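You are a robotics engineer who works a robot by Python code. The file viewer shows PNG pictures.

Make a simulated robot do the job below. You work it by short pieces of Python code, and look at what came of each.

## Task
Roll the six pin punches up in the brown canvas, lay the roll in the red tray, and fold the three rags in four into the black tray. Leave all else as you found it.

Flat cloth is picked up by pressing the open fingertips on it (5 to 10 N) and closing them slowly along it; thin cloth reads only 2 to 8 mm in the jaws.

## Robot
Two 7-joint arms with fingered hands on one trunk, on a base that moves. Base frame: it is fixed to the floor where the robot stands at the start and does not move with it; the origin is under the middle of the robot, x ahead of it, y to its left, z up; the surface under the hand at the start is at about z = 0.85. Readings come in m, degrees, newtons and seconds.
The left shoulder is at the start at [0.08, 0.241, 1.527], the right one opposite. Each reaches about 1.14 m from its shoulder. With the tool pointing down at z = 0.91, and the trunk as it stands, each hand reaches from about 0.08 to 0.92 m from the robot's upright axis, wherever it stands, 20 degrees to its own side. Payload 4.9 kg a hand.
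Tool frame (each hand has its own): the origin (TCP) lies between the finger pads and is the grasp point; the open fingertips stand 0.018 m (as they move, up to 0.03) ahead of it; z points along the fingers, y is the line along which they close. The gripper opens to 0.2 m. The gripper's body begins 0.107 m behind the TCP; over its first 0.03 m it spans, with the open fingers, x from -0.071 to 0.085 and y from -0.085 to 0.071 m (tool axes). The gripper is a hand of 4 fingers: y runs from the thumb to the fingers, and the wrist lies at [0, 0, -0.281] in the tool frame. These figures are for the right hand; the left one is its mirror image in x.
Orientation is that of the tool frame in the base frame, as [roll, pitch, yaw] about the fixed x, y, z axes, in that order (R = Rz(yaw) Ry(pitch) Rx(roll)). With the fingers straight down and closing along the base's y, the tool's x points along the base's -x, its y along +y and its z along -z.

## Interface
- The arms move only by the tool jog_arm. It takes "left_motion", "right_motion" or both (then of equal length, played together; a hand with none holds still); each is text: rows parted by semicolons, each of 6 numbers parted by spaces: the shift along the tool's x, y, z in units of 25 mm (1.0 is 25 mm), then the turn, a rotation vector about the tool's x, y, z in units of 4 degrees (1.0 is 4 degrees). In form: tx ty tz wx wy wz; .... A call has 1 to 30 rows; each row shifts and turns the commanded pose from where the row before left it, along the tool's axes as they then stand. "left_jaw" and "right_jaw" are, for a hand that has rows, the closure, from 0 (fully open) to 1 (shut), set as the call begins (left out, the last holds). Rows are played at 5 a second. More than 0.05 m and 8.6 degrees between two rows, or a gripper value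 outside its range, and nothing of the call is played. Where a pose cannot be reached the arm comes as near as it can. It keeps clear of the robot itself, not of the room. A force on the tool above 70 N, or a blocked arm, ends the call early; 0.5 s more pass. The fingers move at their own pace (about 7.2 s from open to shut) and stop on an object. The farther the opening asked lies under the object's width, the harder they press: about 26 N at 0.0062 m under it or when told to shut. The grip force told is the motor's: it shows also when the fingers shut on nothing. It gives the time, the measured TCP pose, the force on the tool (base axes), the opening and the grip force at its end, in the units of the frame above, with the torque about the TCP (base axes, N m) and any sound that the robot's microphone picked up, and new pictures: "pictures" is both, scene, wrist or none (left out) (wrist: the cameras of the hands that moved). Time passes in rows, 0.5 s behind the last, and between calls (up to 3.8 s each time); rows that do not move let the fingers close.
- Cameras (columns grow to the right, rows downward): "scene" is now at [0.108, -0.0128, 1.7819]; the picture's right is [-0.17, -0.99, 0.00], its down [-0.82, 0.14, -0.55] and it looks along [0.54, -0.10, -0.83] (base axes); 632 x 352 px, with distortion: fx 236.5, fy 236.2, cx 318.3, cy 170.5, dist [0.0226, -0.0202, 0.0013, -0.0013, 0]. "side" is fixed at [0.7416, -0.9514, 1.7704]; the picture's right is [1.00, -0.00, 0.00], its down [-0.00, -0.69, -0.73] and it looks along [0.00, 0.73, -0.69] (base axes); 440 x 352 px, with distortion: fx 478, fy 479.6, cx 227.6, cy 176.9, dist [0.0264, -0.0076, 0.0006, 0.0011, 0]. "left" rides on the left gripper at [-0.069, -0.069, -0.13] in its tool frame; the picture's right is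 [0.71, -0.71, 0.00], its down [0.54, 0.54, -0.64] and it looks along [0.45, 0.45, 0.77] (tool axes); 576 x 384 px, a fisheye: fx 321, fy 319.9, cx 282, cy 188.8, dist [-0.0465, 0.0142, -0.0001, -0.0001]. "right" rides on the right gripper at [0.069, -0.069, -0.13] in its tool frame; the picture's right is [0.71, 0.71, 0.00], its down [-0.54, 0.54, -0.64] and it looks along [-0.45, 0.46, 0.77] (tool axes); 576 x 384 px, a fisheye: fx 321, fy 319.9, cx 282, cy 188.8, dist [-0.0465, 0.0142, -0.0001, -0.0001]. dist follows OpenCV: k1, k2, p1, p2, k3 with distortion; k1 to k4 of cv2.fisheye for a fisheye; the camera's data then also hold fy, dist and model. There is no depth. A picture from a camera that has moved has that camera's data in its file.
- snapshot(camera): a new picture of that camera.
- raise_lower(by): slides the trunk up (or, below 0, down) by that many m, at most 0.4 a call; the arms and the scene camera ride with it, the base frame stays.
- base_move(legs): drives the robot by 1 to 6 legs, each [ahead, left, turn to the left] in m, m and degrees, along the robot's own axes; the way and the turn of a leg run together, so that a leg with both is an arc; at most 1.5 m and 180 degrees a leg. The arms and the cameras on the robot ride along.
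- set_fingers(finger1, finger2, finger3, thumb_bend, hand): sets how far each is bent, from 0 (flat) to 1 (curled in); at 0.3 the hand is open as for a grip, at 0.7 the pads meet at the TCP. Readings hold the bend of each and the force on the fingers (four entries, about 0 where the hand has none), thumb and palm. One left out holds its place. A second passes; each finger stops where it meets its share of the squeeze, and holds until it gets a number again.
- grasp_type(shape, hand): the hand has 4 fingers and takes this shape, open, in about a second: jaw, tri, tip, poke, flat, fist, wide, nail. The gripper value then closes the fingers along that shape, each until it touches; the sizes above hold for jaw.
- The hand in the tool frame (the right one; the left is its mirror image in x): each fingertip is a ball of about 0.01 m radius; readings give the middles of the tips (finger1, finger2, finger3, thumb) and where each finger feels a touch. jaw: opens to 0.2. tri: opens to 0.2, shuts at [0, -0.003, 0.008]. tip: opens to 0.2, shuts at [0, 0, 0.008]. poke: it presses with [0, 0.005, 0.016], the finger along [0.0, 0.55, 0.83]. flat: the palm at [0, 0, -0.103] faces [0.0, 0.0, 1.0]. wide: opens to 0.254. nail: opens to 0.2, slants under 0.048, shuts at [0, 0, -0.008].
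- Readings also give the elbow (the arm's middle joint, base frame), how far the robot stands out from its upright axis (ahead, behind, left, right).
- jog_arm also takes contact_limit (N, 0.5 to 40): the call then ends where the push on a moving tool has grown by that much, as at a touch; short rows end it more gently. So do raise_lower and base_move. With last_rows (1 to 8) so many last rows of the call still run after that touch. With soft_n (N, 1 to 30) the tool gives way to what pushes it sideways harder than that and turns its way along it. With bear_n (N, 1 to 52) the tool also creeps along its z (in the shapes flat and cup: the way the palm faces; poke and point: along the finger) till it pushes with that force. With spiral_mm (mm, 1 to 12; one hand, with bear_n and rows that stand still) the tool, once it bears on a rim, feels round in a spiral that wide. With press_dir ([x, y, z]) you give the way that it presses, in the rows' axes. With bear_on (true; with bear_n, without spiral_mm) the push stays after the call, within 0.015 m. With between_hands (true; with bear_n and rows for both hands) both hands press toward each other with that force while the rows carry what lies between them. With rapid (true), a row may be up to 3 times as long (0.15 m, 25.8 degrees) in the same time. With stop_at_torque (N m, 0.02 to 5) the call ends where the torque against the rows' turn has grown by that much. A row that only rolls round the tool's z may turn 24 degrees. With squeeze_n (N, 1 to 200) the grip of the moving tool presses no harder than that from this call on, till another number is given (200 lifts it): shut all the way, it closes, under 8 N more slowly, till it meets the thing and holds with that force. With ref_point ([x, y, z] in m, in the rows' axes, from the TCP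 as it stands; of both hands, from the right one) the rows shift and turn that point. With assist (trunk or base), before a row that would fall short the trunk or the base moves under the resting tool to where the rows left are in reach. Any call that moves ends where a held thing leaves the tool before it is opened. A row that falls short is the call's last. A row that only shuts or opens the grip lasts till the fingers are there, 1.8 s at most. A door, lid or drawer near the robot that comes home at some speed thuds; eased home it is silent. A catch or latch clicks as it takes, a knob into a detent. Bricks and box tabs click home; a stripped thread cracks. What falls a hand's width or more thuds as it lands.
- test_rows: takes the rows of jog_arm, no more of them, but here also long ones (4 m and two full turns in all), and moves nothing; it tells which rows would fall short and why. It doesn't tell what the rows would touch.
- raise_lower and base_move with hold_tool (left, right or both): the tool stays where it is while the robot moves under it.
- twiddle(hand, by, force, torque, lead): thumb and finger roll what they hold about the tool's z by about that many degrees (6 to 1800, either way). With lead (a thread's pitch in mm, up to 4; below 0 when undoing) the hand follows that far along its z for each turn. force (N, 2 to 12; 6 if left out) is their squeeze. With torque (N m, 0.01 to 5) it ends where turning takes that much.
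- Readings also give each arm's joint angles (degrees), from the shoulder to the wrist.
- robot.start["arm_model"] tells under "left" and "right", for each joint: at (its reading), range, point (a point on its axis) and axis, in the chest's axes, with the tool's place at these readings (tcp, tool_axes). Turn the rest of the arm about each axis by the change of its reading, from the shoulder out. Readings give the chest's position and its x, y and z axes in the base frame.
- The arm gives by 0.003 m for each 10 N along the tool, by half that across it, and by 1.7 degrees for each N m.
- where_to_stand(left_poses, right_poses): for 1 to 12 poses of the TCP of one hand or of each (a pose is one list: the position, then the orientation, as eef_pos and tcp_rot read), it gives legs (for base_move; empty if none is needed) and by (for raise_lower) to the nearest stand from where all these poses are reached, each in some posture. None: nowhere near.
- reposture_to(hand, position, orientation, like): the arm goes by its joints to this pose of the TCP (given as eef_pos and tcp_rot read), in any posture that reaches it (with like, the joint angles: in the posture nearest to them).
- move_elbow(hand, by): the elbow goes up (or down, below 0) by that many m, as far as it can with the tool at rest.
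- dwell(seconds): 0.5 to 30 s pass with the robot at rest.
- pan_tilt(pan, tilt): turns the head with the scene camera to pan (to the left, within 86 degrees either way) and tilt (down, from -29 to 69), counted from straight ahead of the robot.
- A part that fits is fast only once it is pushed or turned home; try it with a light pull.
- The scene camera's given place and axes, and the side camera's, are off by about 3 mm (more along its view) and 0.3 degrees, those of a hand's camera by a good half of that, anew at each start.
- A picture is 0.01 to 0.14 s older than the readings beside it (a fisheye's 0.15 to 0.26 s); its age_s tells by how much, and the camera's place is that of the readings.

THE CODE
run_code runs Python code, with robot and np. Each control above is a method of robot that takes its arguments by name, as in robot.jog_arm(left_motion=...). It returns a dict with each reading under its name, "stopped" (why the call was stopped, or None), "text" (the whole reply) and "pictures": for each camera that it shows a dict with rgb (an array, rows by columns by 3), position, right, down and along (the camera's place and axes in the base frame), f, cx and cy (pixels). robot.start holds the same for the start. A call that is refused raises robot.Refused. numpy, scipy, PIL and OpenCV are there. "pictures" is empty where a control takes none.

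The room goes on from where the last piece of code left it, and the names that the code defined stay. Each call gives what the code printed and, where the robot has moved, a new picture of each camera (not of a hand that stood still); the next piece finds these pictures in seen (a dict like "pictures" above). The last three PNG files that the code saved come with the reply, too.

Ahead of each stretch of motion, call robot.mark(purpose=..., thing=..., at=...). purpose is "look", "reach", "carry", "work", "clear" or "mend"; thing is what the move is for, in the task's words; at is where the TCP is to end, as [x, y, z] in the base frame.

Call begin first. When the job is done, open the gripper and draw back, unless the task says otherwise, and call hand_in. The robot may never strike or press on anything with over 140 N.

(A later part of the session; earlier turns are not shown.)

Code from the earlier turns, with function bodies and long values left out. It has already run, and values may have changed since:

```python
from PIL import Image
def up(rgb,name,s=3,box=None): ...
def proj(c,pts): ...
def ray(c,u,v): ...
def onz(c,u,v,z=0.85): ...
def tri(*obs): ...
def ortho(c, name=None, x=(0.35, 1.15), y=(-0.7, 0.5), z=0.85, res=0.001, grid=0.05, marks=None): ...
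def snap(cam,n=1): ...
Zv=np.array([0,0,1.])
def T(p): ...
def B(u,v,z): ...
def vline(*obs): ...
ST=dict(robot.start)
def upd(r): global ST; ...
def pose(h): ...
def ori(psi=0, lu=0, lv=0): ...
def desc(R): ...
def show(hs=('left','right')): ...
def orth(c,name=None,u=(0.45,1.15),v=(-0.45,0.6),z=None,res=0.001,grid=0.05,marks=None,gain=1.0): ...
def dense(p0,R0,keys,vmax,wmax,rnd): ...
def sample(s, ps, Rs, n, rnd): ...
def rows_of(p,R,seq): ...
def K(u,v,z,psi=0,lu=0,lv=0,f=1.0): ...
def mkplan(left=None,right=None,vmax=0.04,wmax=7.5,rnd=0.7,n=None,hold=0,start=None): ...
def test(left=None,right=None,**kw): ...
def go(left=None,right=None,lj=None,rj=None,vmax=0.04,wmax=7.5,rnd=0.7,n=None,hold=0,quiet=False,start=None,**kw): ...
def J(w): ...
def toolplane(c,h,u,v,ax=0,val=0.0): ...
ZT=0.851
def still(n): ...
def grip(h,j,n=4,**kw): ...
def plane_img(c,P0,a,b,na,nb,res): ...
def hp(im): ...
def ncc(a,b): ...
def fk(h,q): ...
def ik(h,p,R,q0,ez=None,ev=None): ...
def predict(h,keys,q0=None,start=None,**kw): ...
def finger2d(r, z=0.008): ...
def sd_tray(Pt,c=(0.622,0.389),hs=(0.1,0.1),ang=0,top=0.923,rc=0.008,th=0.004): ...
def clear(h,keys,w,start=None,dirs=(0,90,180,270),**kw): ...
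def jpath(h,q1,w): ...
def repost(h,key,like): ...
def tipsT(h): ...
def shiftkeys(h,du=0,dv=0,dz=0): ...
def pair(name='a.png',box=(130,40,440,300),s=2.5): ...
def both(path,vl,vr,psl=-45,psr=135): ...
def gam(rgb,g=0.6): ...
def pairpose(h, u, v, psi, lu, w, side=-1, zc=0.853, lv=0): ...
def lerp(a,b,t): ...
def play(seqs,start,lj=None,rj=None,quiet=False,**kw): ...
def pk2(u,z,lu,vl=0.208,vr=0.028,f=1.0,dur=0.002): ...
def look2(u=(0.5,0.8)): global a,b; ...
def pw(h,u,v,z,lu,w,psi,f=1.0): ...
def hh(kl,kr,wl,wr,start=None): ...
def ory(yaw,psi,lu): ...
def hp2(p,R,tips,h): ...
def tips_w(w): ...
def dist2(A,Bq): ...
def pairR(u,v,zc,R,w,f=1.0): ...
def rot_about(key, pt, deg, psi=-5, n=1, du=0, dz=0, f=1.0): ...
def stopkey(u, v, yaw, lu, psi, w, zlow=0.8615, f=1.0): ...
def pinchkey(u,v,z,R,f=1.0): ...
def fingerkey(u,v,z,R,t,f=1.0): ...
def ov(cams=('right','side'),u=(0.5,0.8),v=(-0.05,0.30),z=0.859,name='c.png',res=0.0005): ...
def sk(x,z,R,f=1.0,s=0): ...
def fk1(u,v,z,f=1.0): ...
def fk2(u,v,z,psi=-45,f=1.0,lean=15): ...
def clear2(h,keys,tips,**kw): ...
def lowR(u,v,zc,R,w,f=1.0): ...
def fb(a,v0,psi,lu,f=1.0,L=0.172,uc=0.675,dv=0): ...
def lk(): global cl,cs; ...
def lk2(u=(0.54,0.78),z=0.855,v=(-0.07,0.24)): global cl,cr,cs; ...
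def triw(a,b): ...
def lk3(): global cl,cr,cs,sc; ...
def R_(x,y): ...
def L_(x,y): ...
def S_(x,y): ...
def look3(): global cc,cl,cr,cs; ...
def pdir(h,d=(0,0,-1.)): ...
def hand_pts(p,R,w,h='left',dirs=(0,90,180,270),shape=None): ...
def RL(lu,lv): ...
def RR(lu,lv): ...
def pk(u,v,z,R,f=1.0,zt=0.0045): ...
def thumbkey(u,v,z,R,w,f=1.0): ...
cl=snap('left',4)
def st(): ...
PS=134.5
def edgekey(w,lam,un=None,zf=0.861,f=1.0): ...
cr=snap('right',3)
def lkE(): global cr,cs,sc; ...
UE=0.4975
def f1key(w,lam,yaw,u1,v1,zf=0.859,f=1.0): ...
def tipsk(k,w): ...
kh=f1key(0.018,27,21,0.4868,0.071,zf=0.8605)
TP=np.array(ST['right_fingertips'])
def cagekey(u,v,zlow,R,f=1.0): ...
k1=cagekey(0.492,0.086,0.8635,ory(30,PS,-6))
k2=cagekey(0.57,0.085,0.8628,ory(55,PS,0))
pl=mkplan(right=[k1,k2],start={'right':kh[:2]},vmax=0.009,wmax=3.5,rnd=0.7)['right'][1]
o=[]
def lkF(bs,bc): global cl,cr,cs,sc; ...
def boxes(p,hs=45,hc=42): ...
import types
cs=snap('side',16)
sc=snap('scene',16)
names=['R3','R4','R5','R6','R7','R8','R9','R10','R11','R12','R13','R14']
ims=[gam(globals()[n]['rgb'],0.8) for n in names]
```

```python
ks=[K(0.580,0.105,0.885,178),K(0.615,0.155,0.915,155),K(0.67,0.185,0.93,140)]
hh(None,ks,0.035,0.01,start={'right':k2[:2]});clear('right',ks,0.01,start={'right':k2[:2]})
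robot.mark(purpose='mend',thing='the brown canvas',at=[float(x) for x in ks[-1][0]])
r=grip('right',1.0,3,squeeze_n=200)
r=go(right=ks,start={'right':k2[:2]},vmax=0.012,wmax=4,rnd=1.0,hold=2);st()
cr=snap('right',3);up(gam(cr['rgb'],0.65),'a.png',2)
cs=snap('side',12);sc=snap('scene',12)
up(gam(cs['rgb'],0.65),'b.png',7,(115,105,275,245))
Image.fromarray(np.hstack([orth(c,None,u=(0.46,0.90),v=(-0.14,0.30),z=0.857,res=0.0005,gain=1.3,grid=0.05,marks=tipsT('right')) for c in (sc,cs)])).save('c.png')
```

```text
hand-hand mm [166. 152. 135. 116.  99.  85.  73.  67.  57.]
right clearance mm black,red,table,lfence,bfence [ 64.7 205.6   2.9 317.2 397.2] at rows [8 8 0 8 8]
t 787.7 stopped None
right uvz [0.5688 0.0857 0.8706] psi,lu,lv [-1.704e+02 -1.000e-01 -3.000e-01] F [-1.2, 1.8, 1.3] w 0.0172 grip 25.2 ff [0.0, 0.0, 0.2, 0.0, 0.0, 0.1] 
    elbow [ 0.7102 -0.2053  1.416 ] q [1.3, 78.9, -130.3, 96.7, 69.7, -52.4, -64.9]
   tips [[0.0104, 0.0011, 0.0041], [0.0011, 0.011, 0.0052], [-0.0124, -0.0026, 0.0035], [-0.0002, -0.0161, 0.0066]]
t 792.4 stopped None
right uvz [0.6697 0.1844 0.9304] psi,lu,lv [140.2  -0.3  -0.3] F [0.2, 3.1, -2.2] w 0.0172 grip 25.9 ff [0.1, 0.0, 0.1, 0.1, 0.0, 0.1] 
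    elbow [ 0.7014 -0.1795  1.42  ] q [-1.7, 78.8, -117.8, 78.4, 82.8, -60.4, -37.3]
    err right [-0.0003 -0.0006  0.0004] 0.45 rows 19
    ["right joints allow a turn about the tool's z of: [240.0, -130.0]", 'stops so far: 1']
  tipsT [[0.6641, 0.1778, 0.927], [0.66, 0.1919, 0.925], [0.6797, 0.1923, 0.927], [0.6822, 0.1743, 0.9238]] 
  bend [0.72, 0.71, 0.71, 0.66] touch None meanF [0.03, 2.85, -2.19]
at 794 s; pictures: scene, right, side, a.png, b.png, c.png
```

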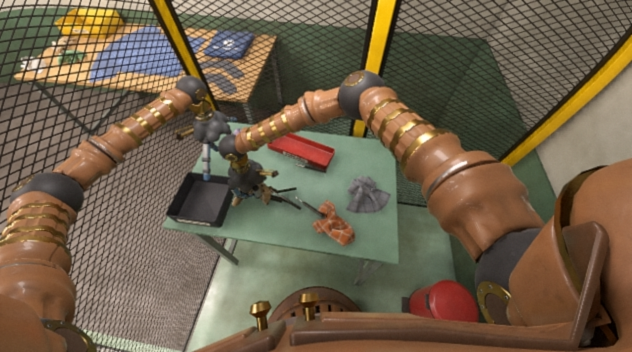

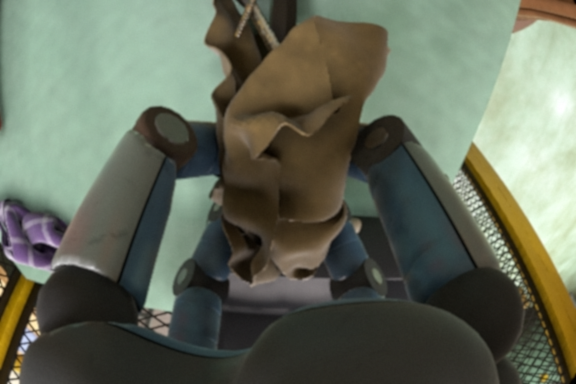

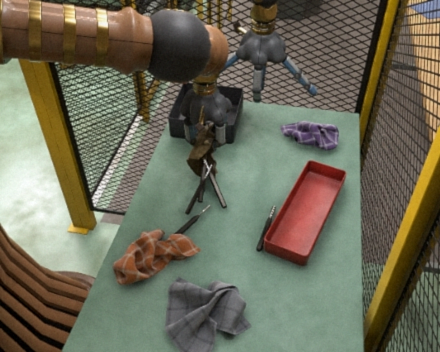

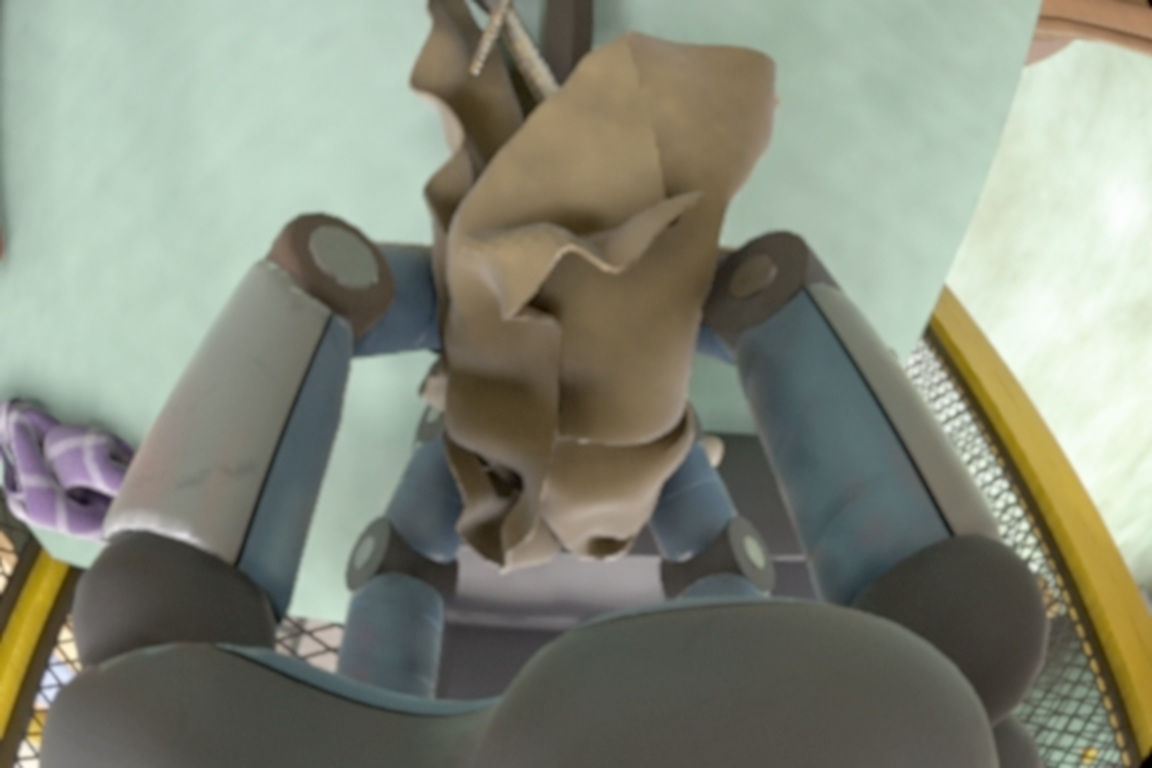

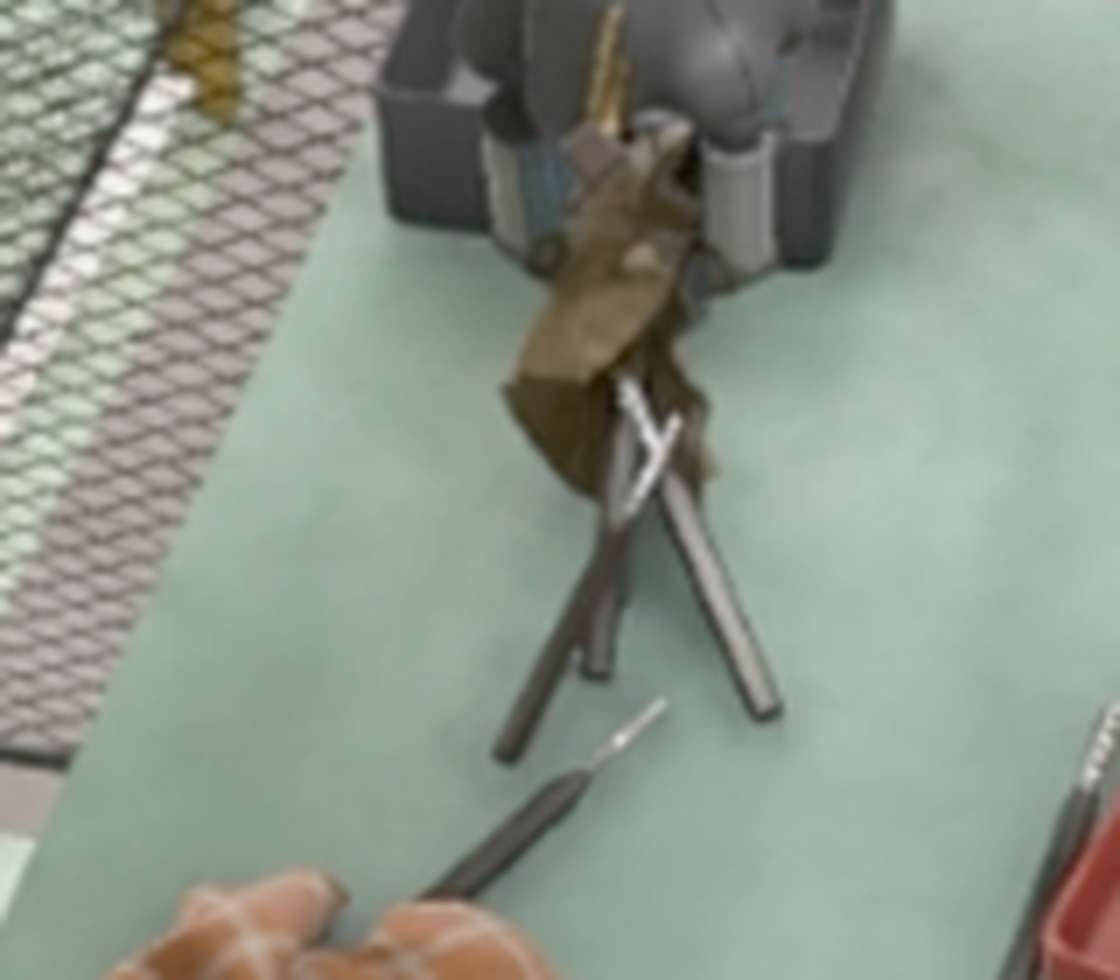

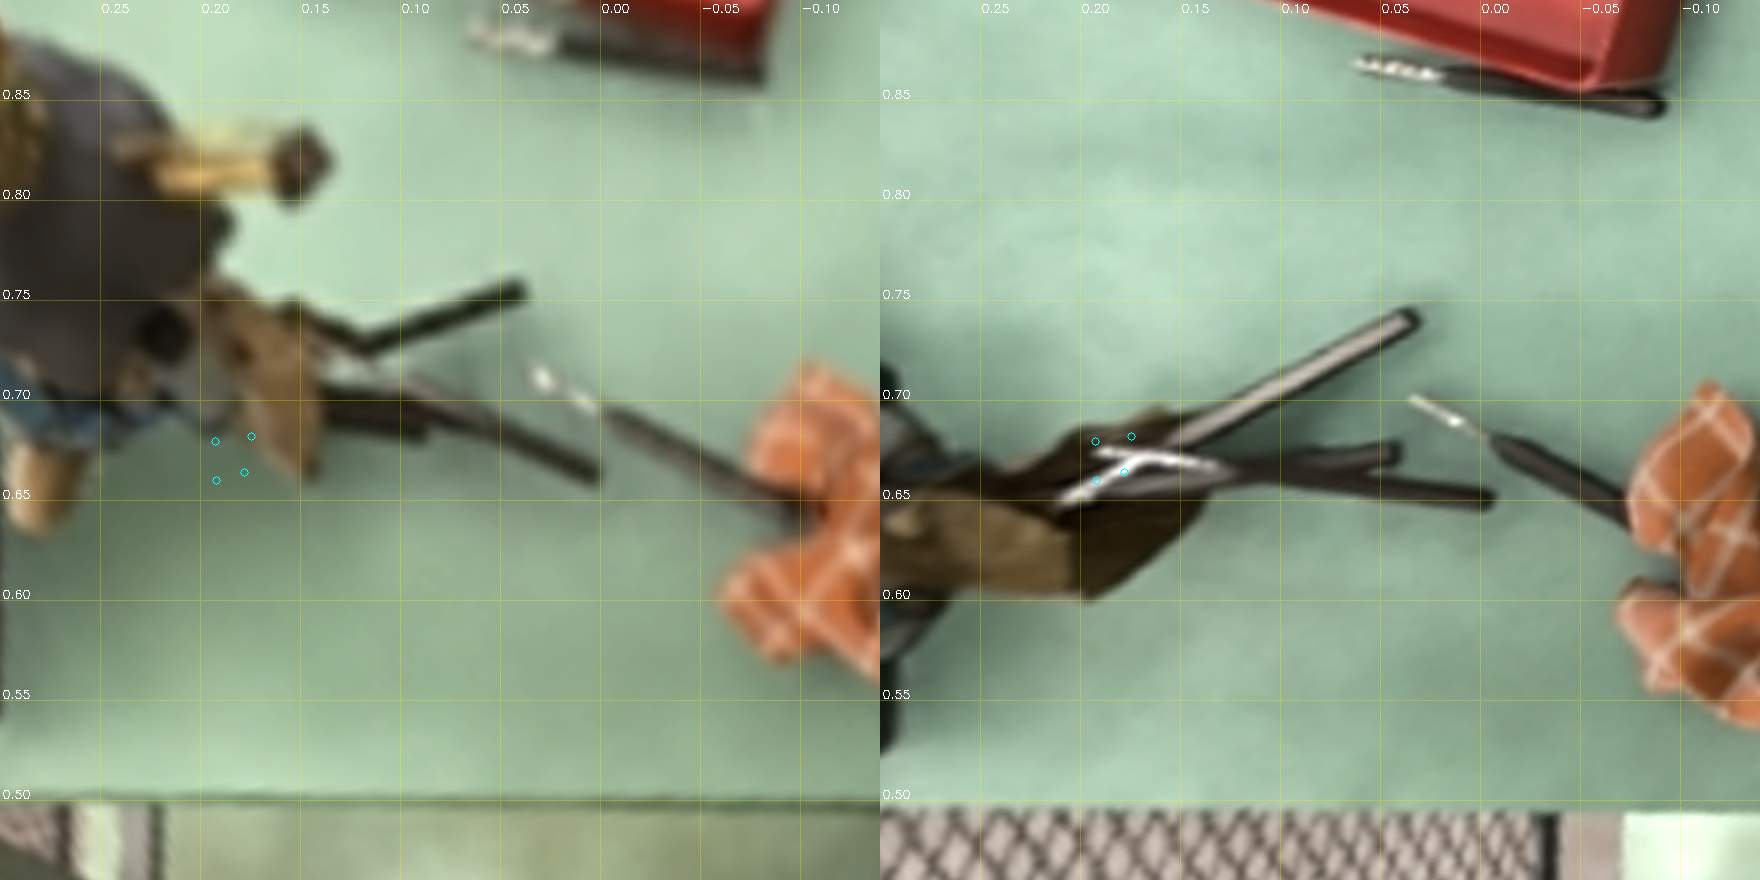

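```python
print([l for l in ST['text'].split('\n') if 'sound' in l or 'hear' in l])
cr=snap('right',8);cl=snap('left',6)
up(gam(cr['rgb'],0.5),'a.png',4,(170,0,420,310))
up(gam(cl['rgb'],0.7),'b.png',2.5)
cs=snap('side',16);up(gam(cs['rgb'],0.5),'c.png',12,(170,110,250,225))
```

```text
[]
at 794 s; pictures: a.png, b.png, c.png
```

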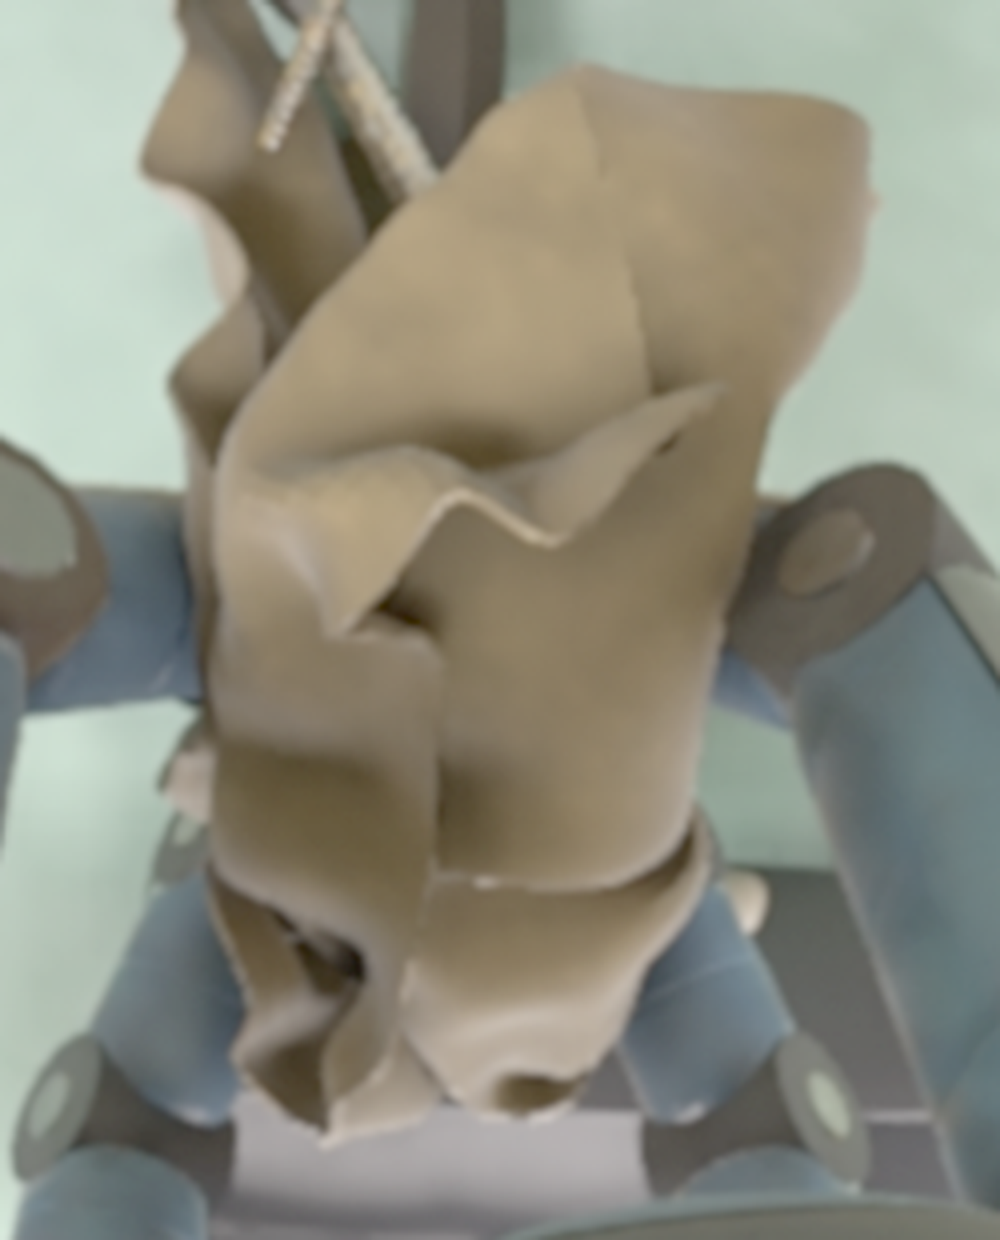

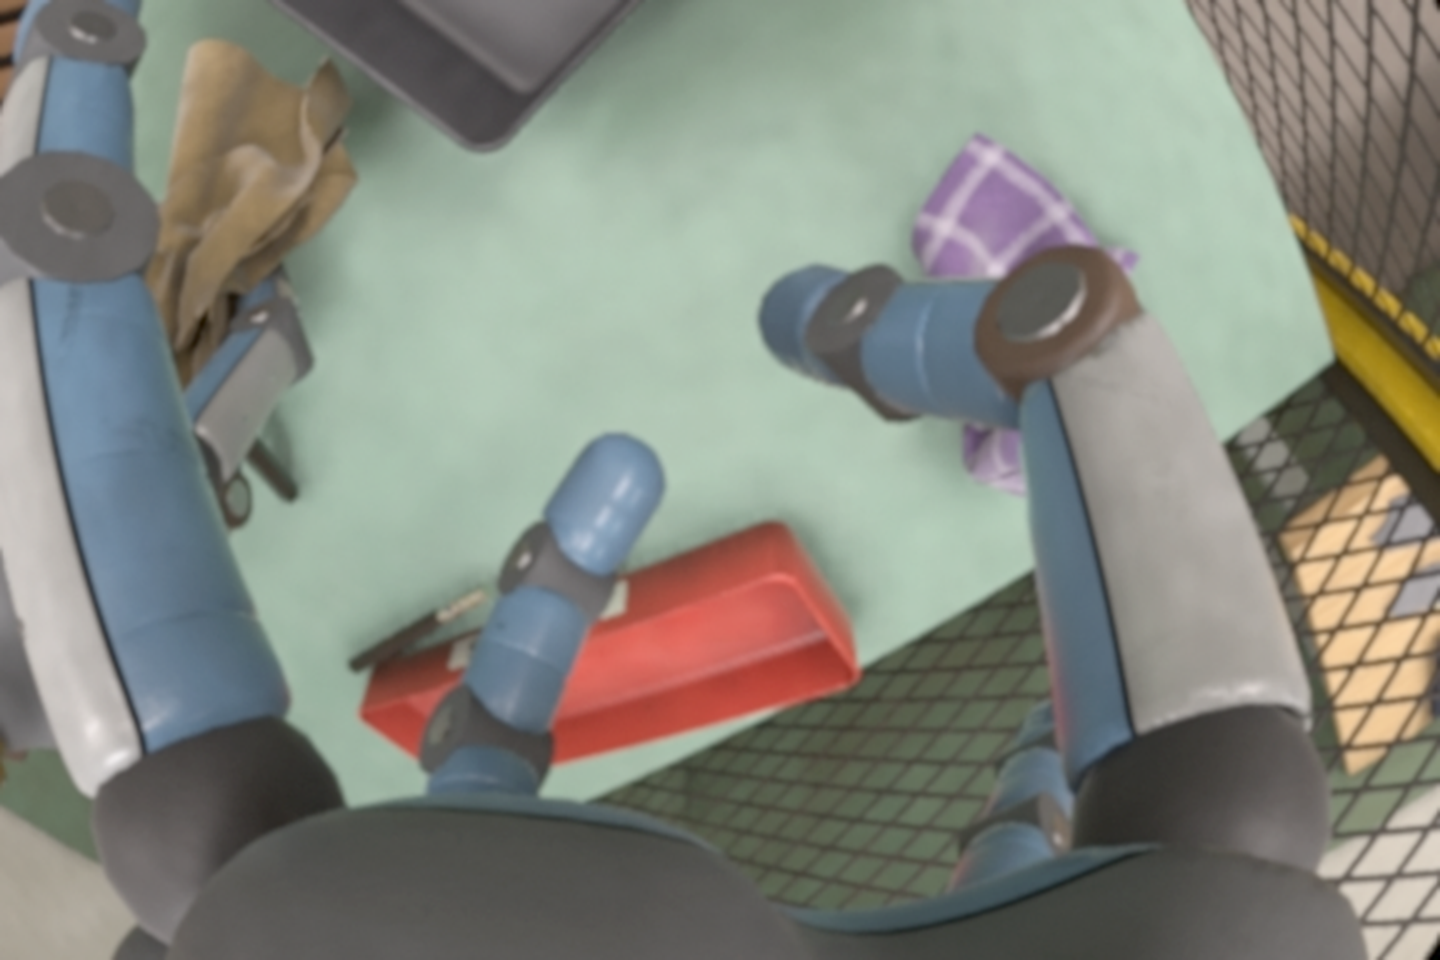

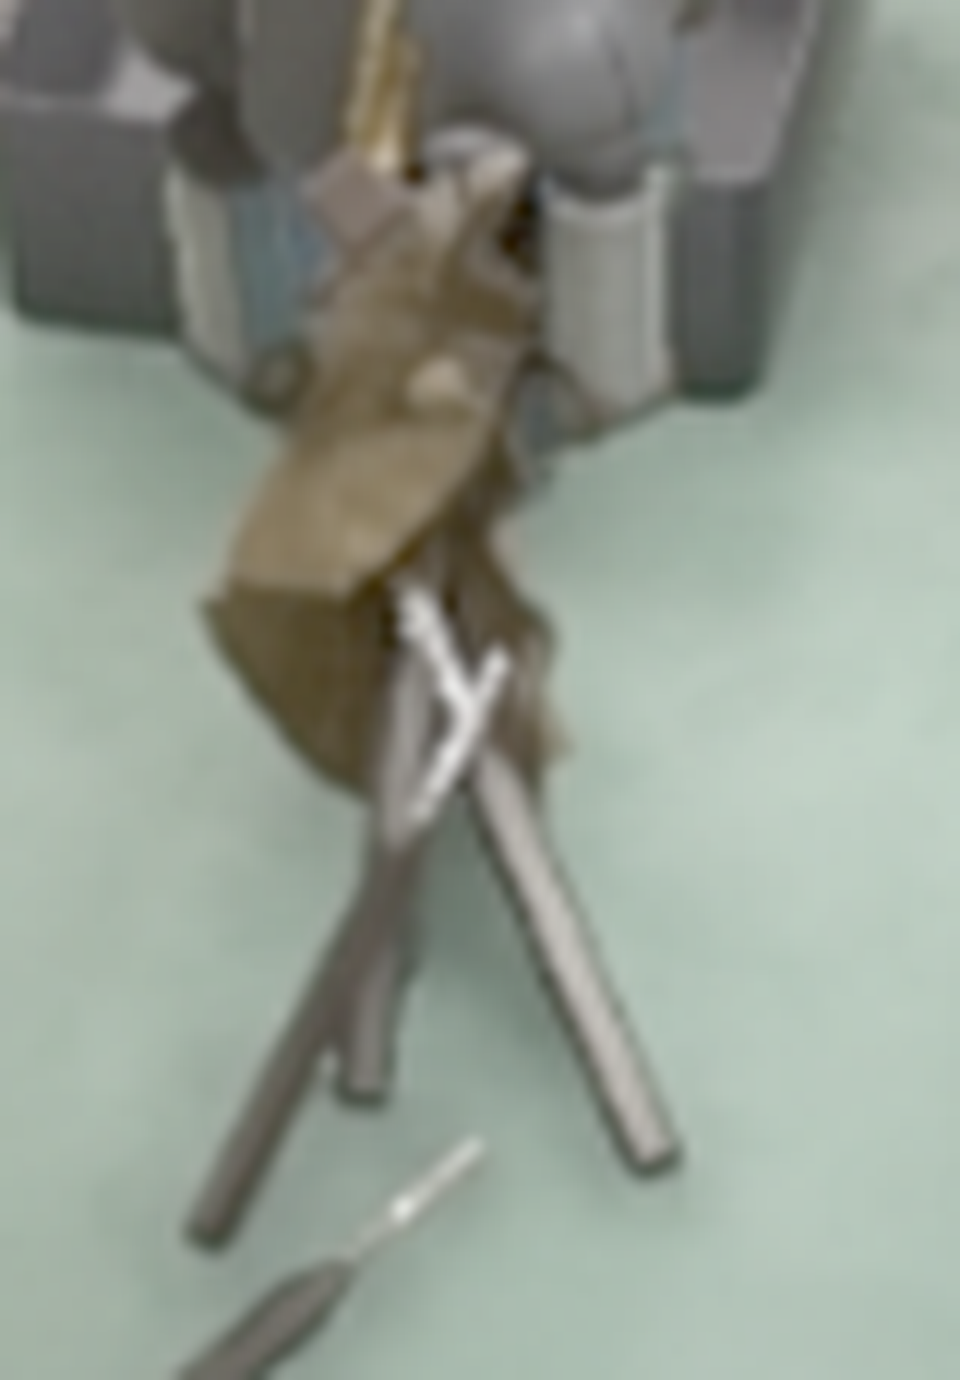

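```python
sc=snap('scene',20);up(gam(sc['rgb'],0.7),'a.png',5,(140,110,460,335))
up(gam(sc['rgb'],0.5),'b.png',14,(225,160,335,235))
up(gam(cs['rgb'],0.7),'c.png',3.2)
```

```text
at 794 s; pictures: a.png, b.png, c.png
```

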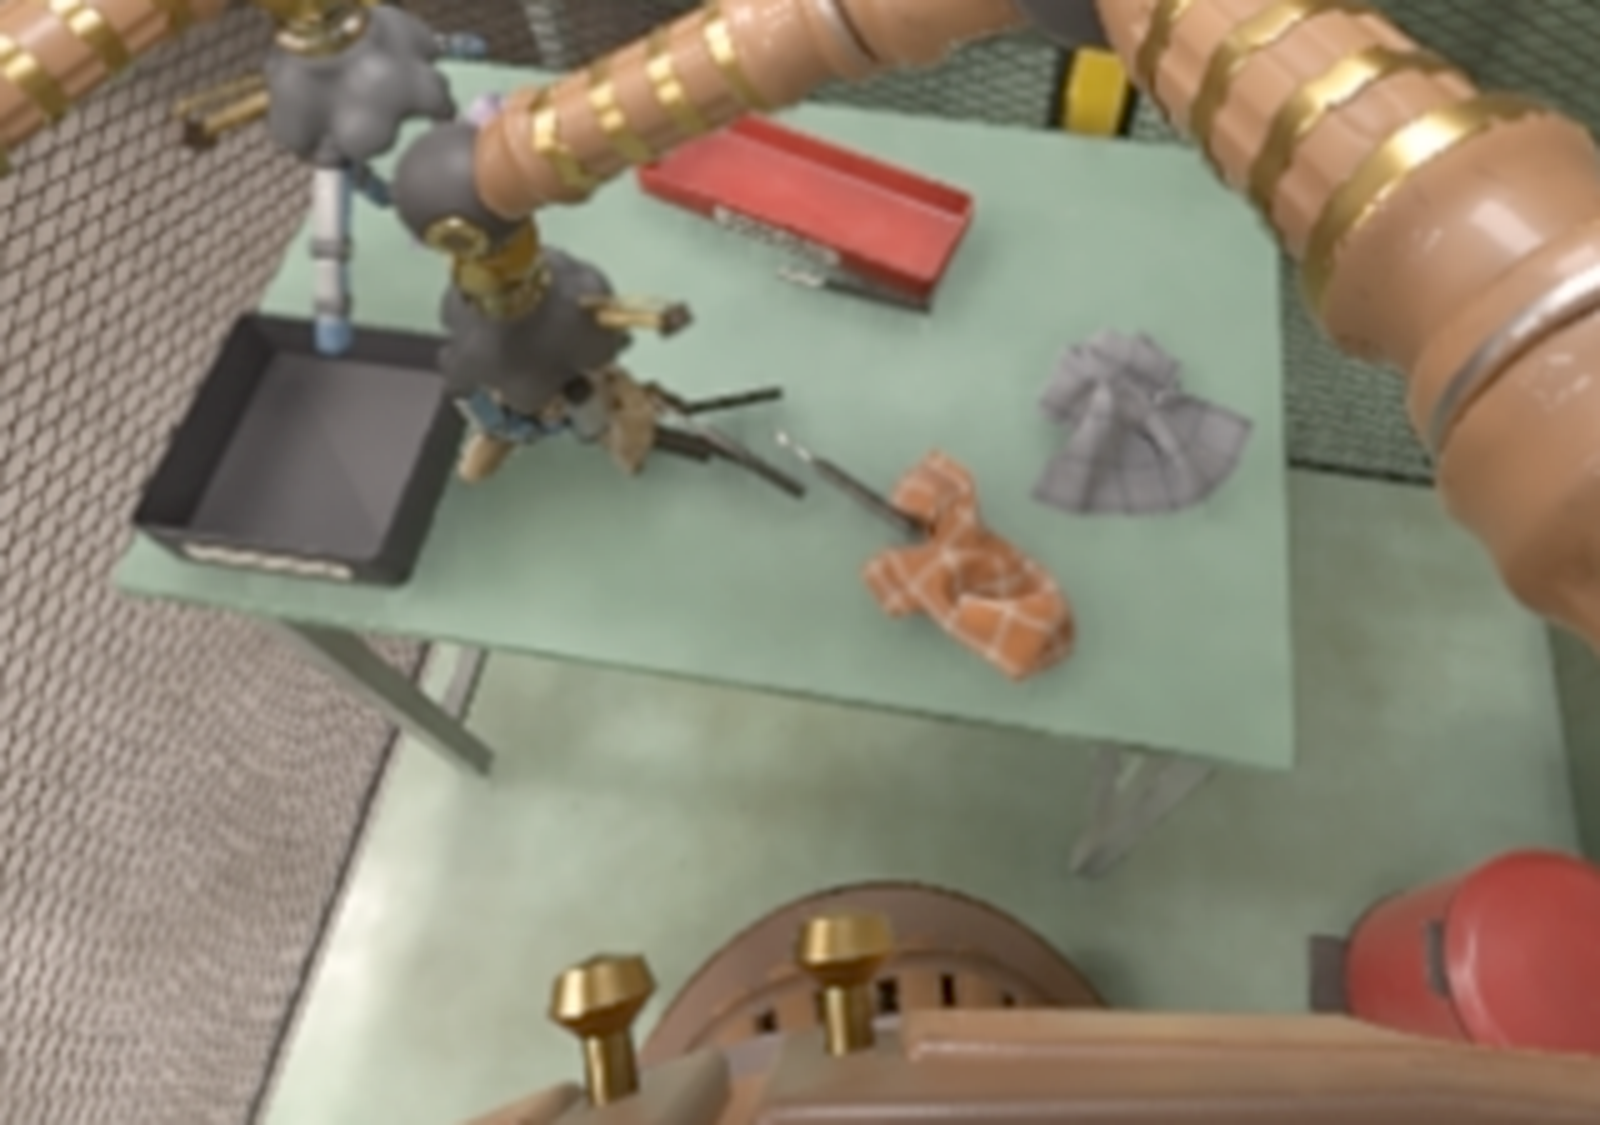

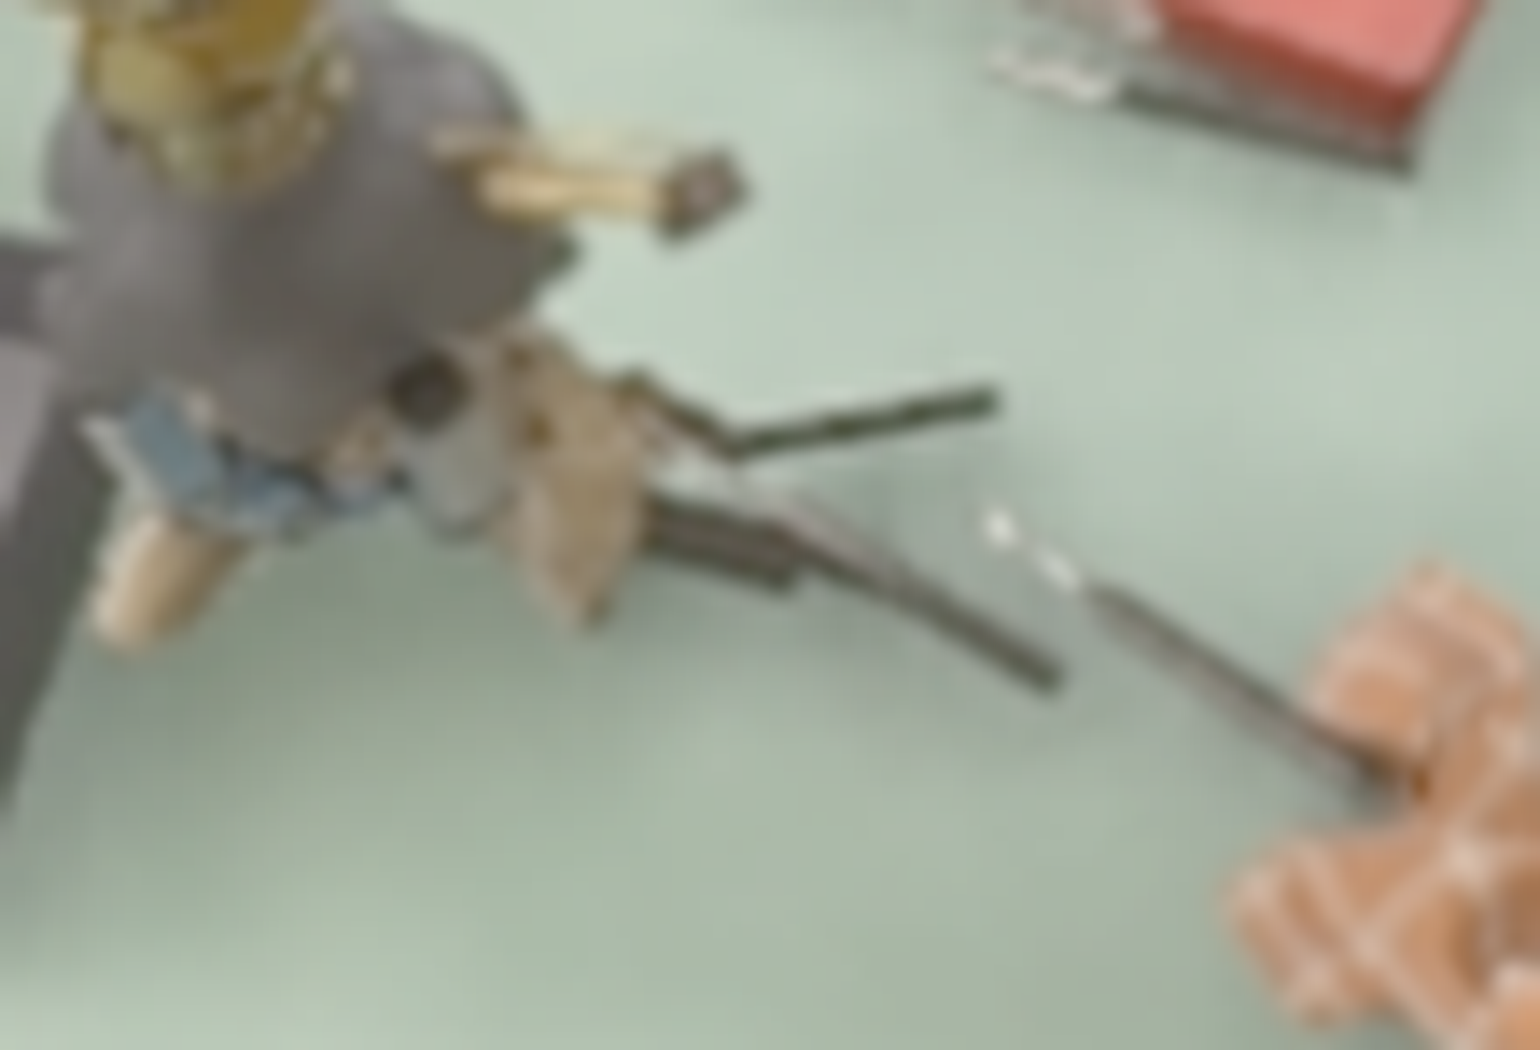

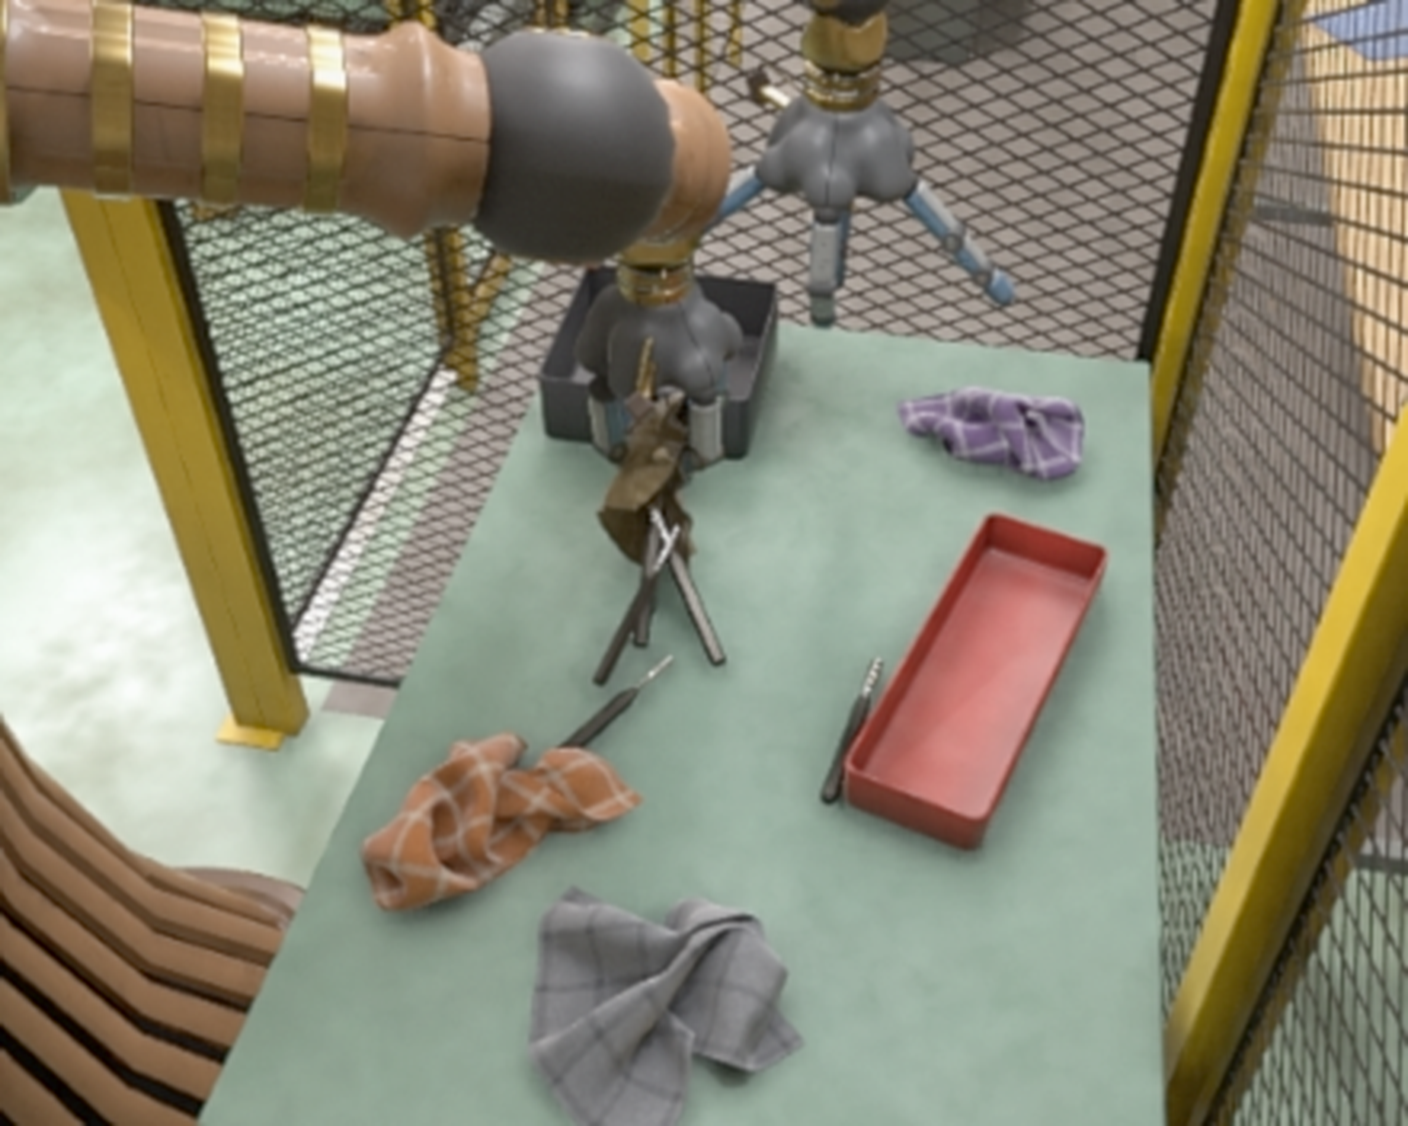

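```python
k0=ks[-1]
ks=[K(0.680,0.203,0.884,136),K(0.75,0.205,0.877,120),K(0.825,0.225,0.877,105)]
kl=[K(0.80,0.41,1.08,-90)]
hh(kl,ks,0.035,0.01,start={'right':k0[:2]});clear('right',ks,0.01,start={'right':k0[:2]});clear('left',kl,0.035);predict('left',kl);test(left=kl,right=ks)
```

```text
hand-hand mm [59. 59. 59. 65. 79. 77. 80. 83.]
right clearance mm black,red,table,lfence,bfence [ 17.2  61.8   7.5 267.6 232.6] at rows [4 7 7 7 7]
left clearance mm black,red,table,lfence,bfence [115.  185.1 166.3  64.  173.5] at rows [0 0 0 4 4]
left pred elbow v range 0.4372 0.4549 end [0.3878 0.4549 1.377 ] q [ 44.  70. -85.  75.  69. -90. -78.] maxerr 0.0
8 rows: every row is in reach
left fingertips at the last pose, as now bent (base frame): [[0.717, 0.286, 1.093], [0.855, 0.232, 1.072], [1.004, 0.233, 1.094], [0.865, 0.286, 1.072]]
right fingertips at the last pose, as now bent (base frame): [[0.843, 0.073, 0.875], [0.85, 0.085, 0.873], [0.865, 0.073, 0.873], [0.854, 0.058, 0.871]]
at 794 s; pictures: scene, side
```

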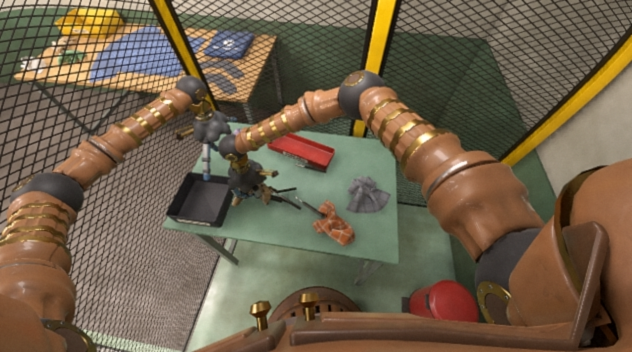

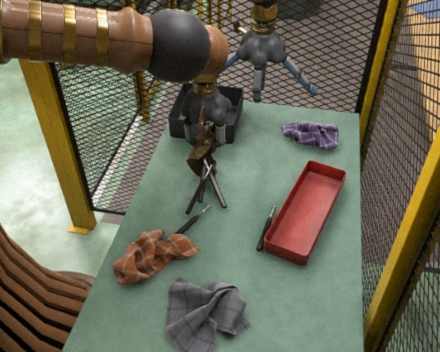

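```python
kl=[K(0.80,0.395,1.045,-90)]
robot.mark(purpose='mend',thing='the brown canvas',at=[float(x) for x in ks[-1][0]])
r=go(left=kl,right=ks,start={'right':k0[:2]},vmax=0.009,wmax=3,rnd=1.0,hold=2)
def lkT(u=(0.48,1.0),v=(-0.2,0.36),res=0.0006,z=0.857,n=10,hand=None):
    global cs,sc,cr,cl
    cs=snap('side',n);sc=snap('scene',n)
    Image.fromarray(np.hstack([orth(c,None,u=u,v=v,z=z,res=res,gain=1.25,grid=0.05,marks=tipsT('right')+tipsT('left')) for c in (sc,cs)])).save('c.png')
    cl=snap('left',3);cr=snap('right',3);up(np.hstack([gam(cl['rgb'],0.75),gam(cr['rgb'],0.75)]),'a.png',1.6)
lkT()
```

```text
t 800.7 stopped None
left uvz [0.7988 0.3945 1.0457] psi,lu,lv [-89.9  -0.    0.1] F [1.0, -1.9, -0.2] w 0.0347 grip 0.1 ff [0.0, 0.0, 0.0, 0.0, 0.0, 0.0] 
    elbow [0.3825 0.4456 1.358 ] q [44.4, 67.4, -85.7, 76.1, 66.9, -88.4, -76.9]
right uvz [0.8281 0.2281 0.8759] psi,lu,lv [ 1.051e+02 -0.000e+00  1.000e-01] F [-0.7, 0.5, 0.0] w 0.0155 grip 11.5 ff [0.1, 0.1, 0.0, 0.0, 0.0, 0.0] 
    elbow [ 0.5923 -0.0712  1.341 ] q [-21.5, 66.7, -104.2, 17.3, 96.1, -63.3, -46.6]
    err left [-0.0012 -0.0005  0.0007] 0.14 rows 27
    err right [ 0.0031  0.0031 -0.0011] 0.14 rows 27
    ["left joints allow a turn about the tool's z of: [70.0, -90.0]", "right joints allow a turn about the tool's z of: [220.0, -120.0]", 'stops so far: 1']
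at 801 s; pictures: scene, right, left, side, c.png, a.png
```

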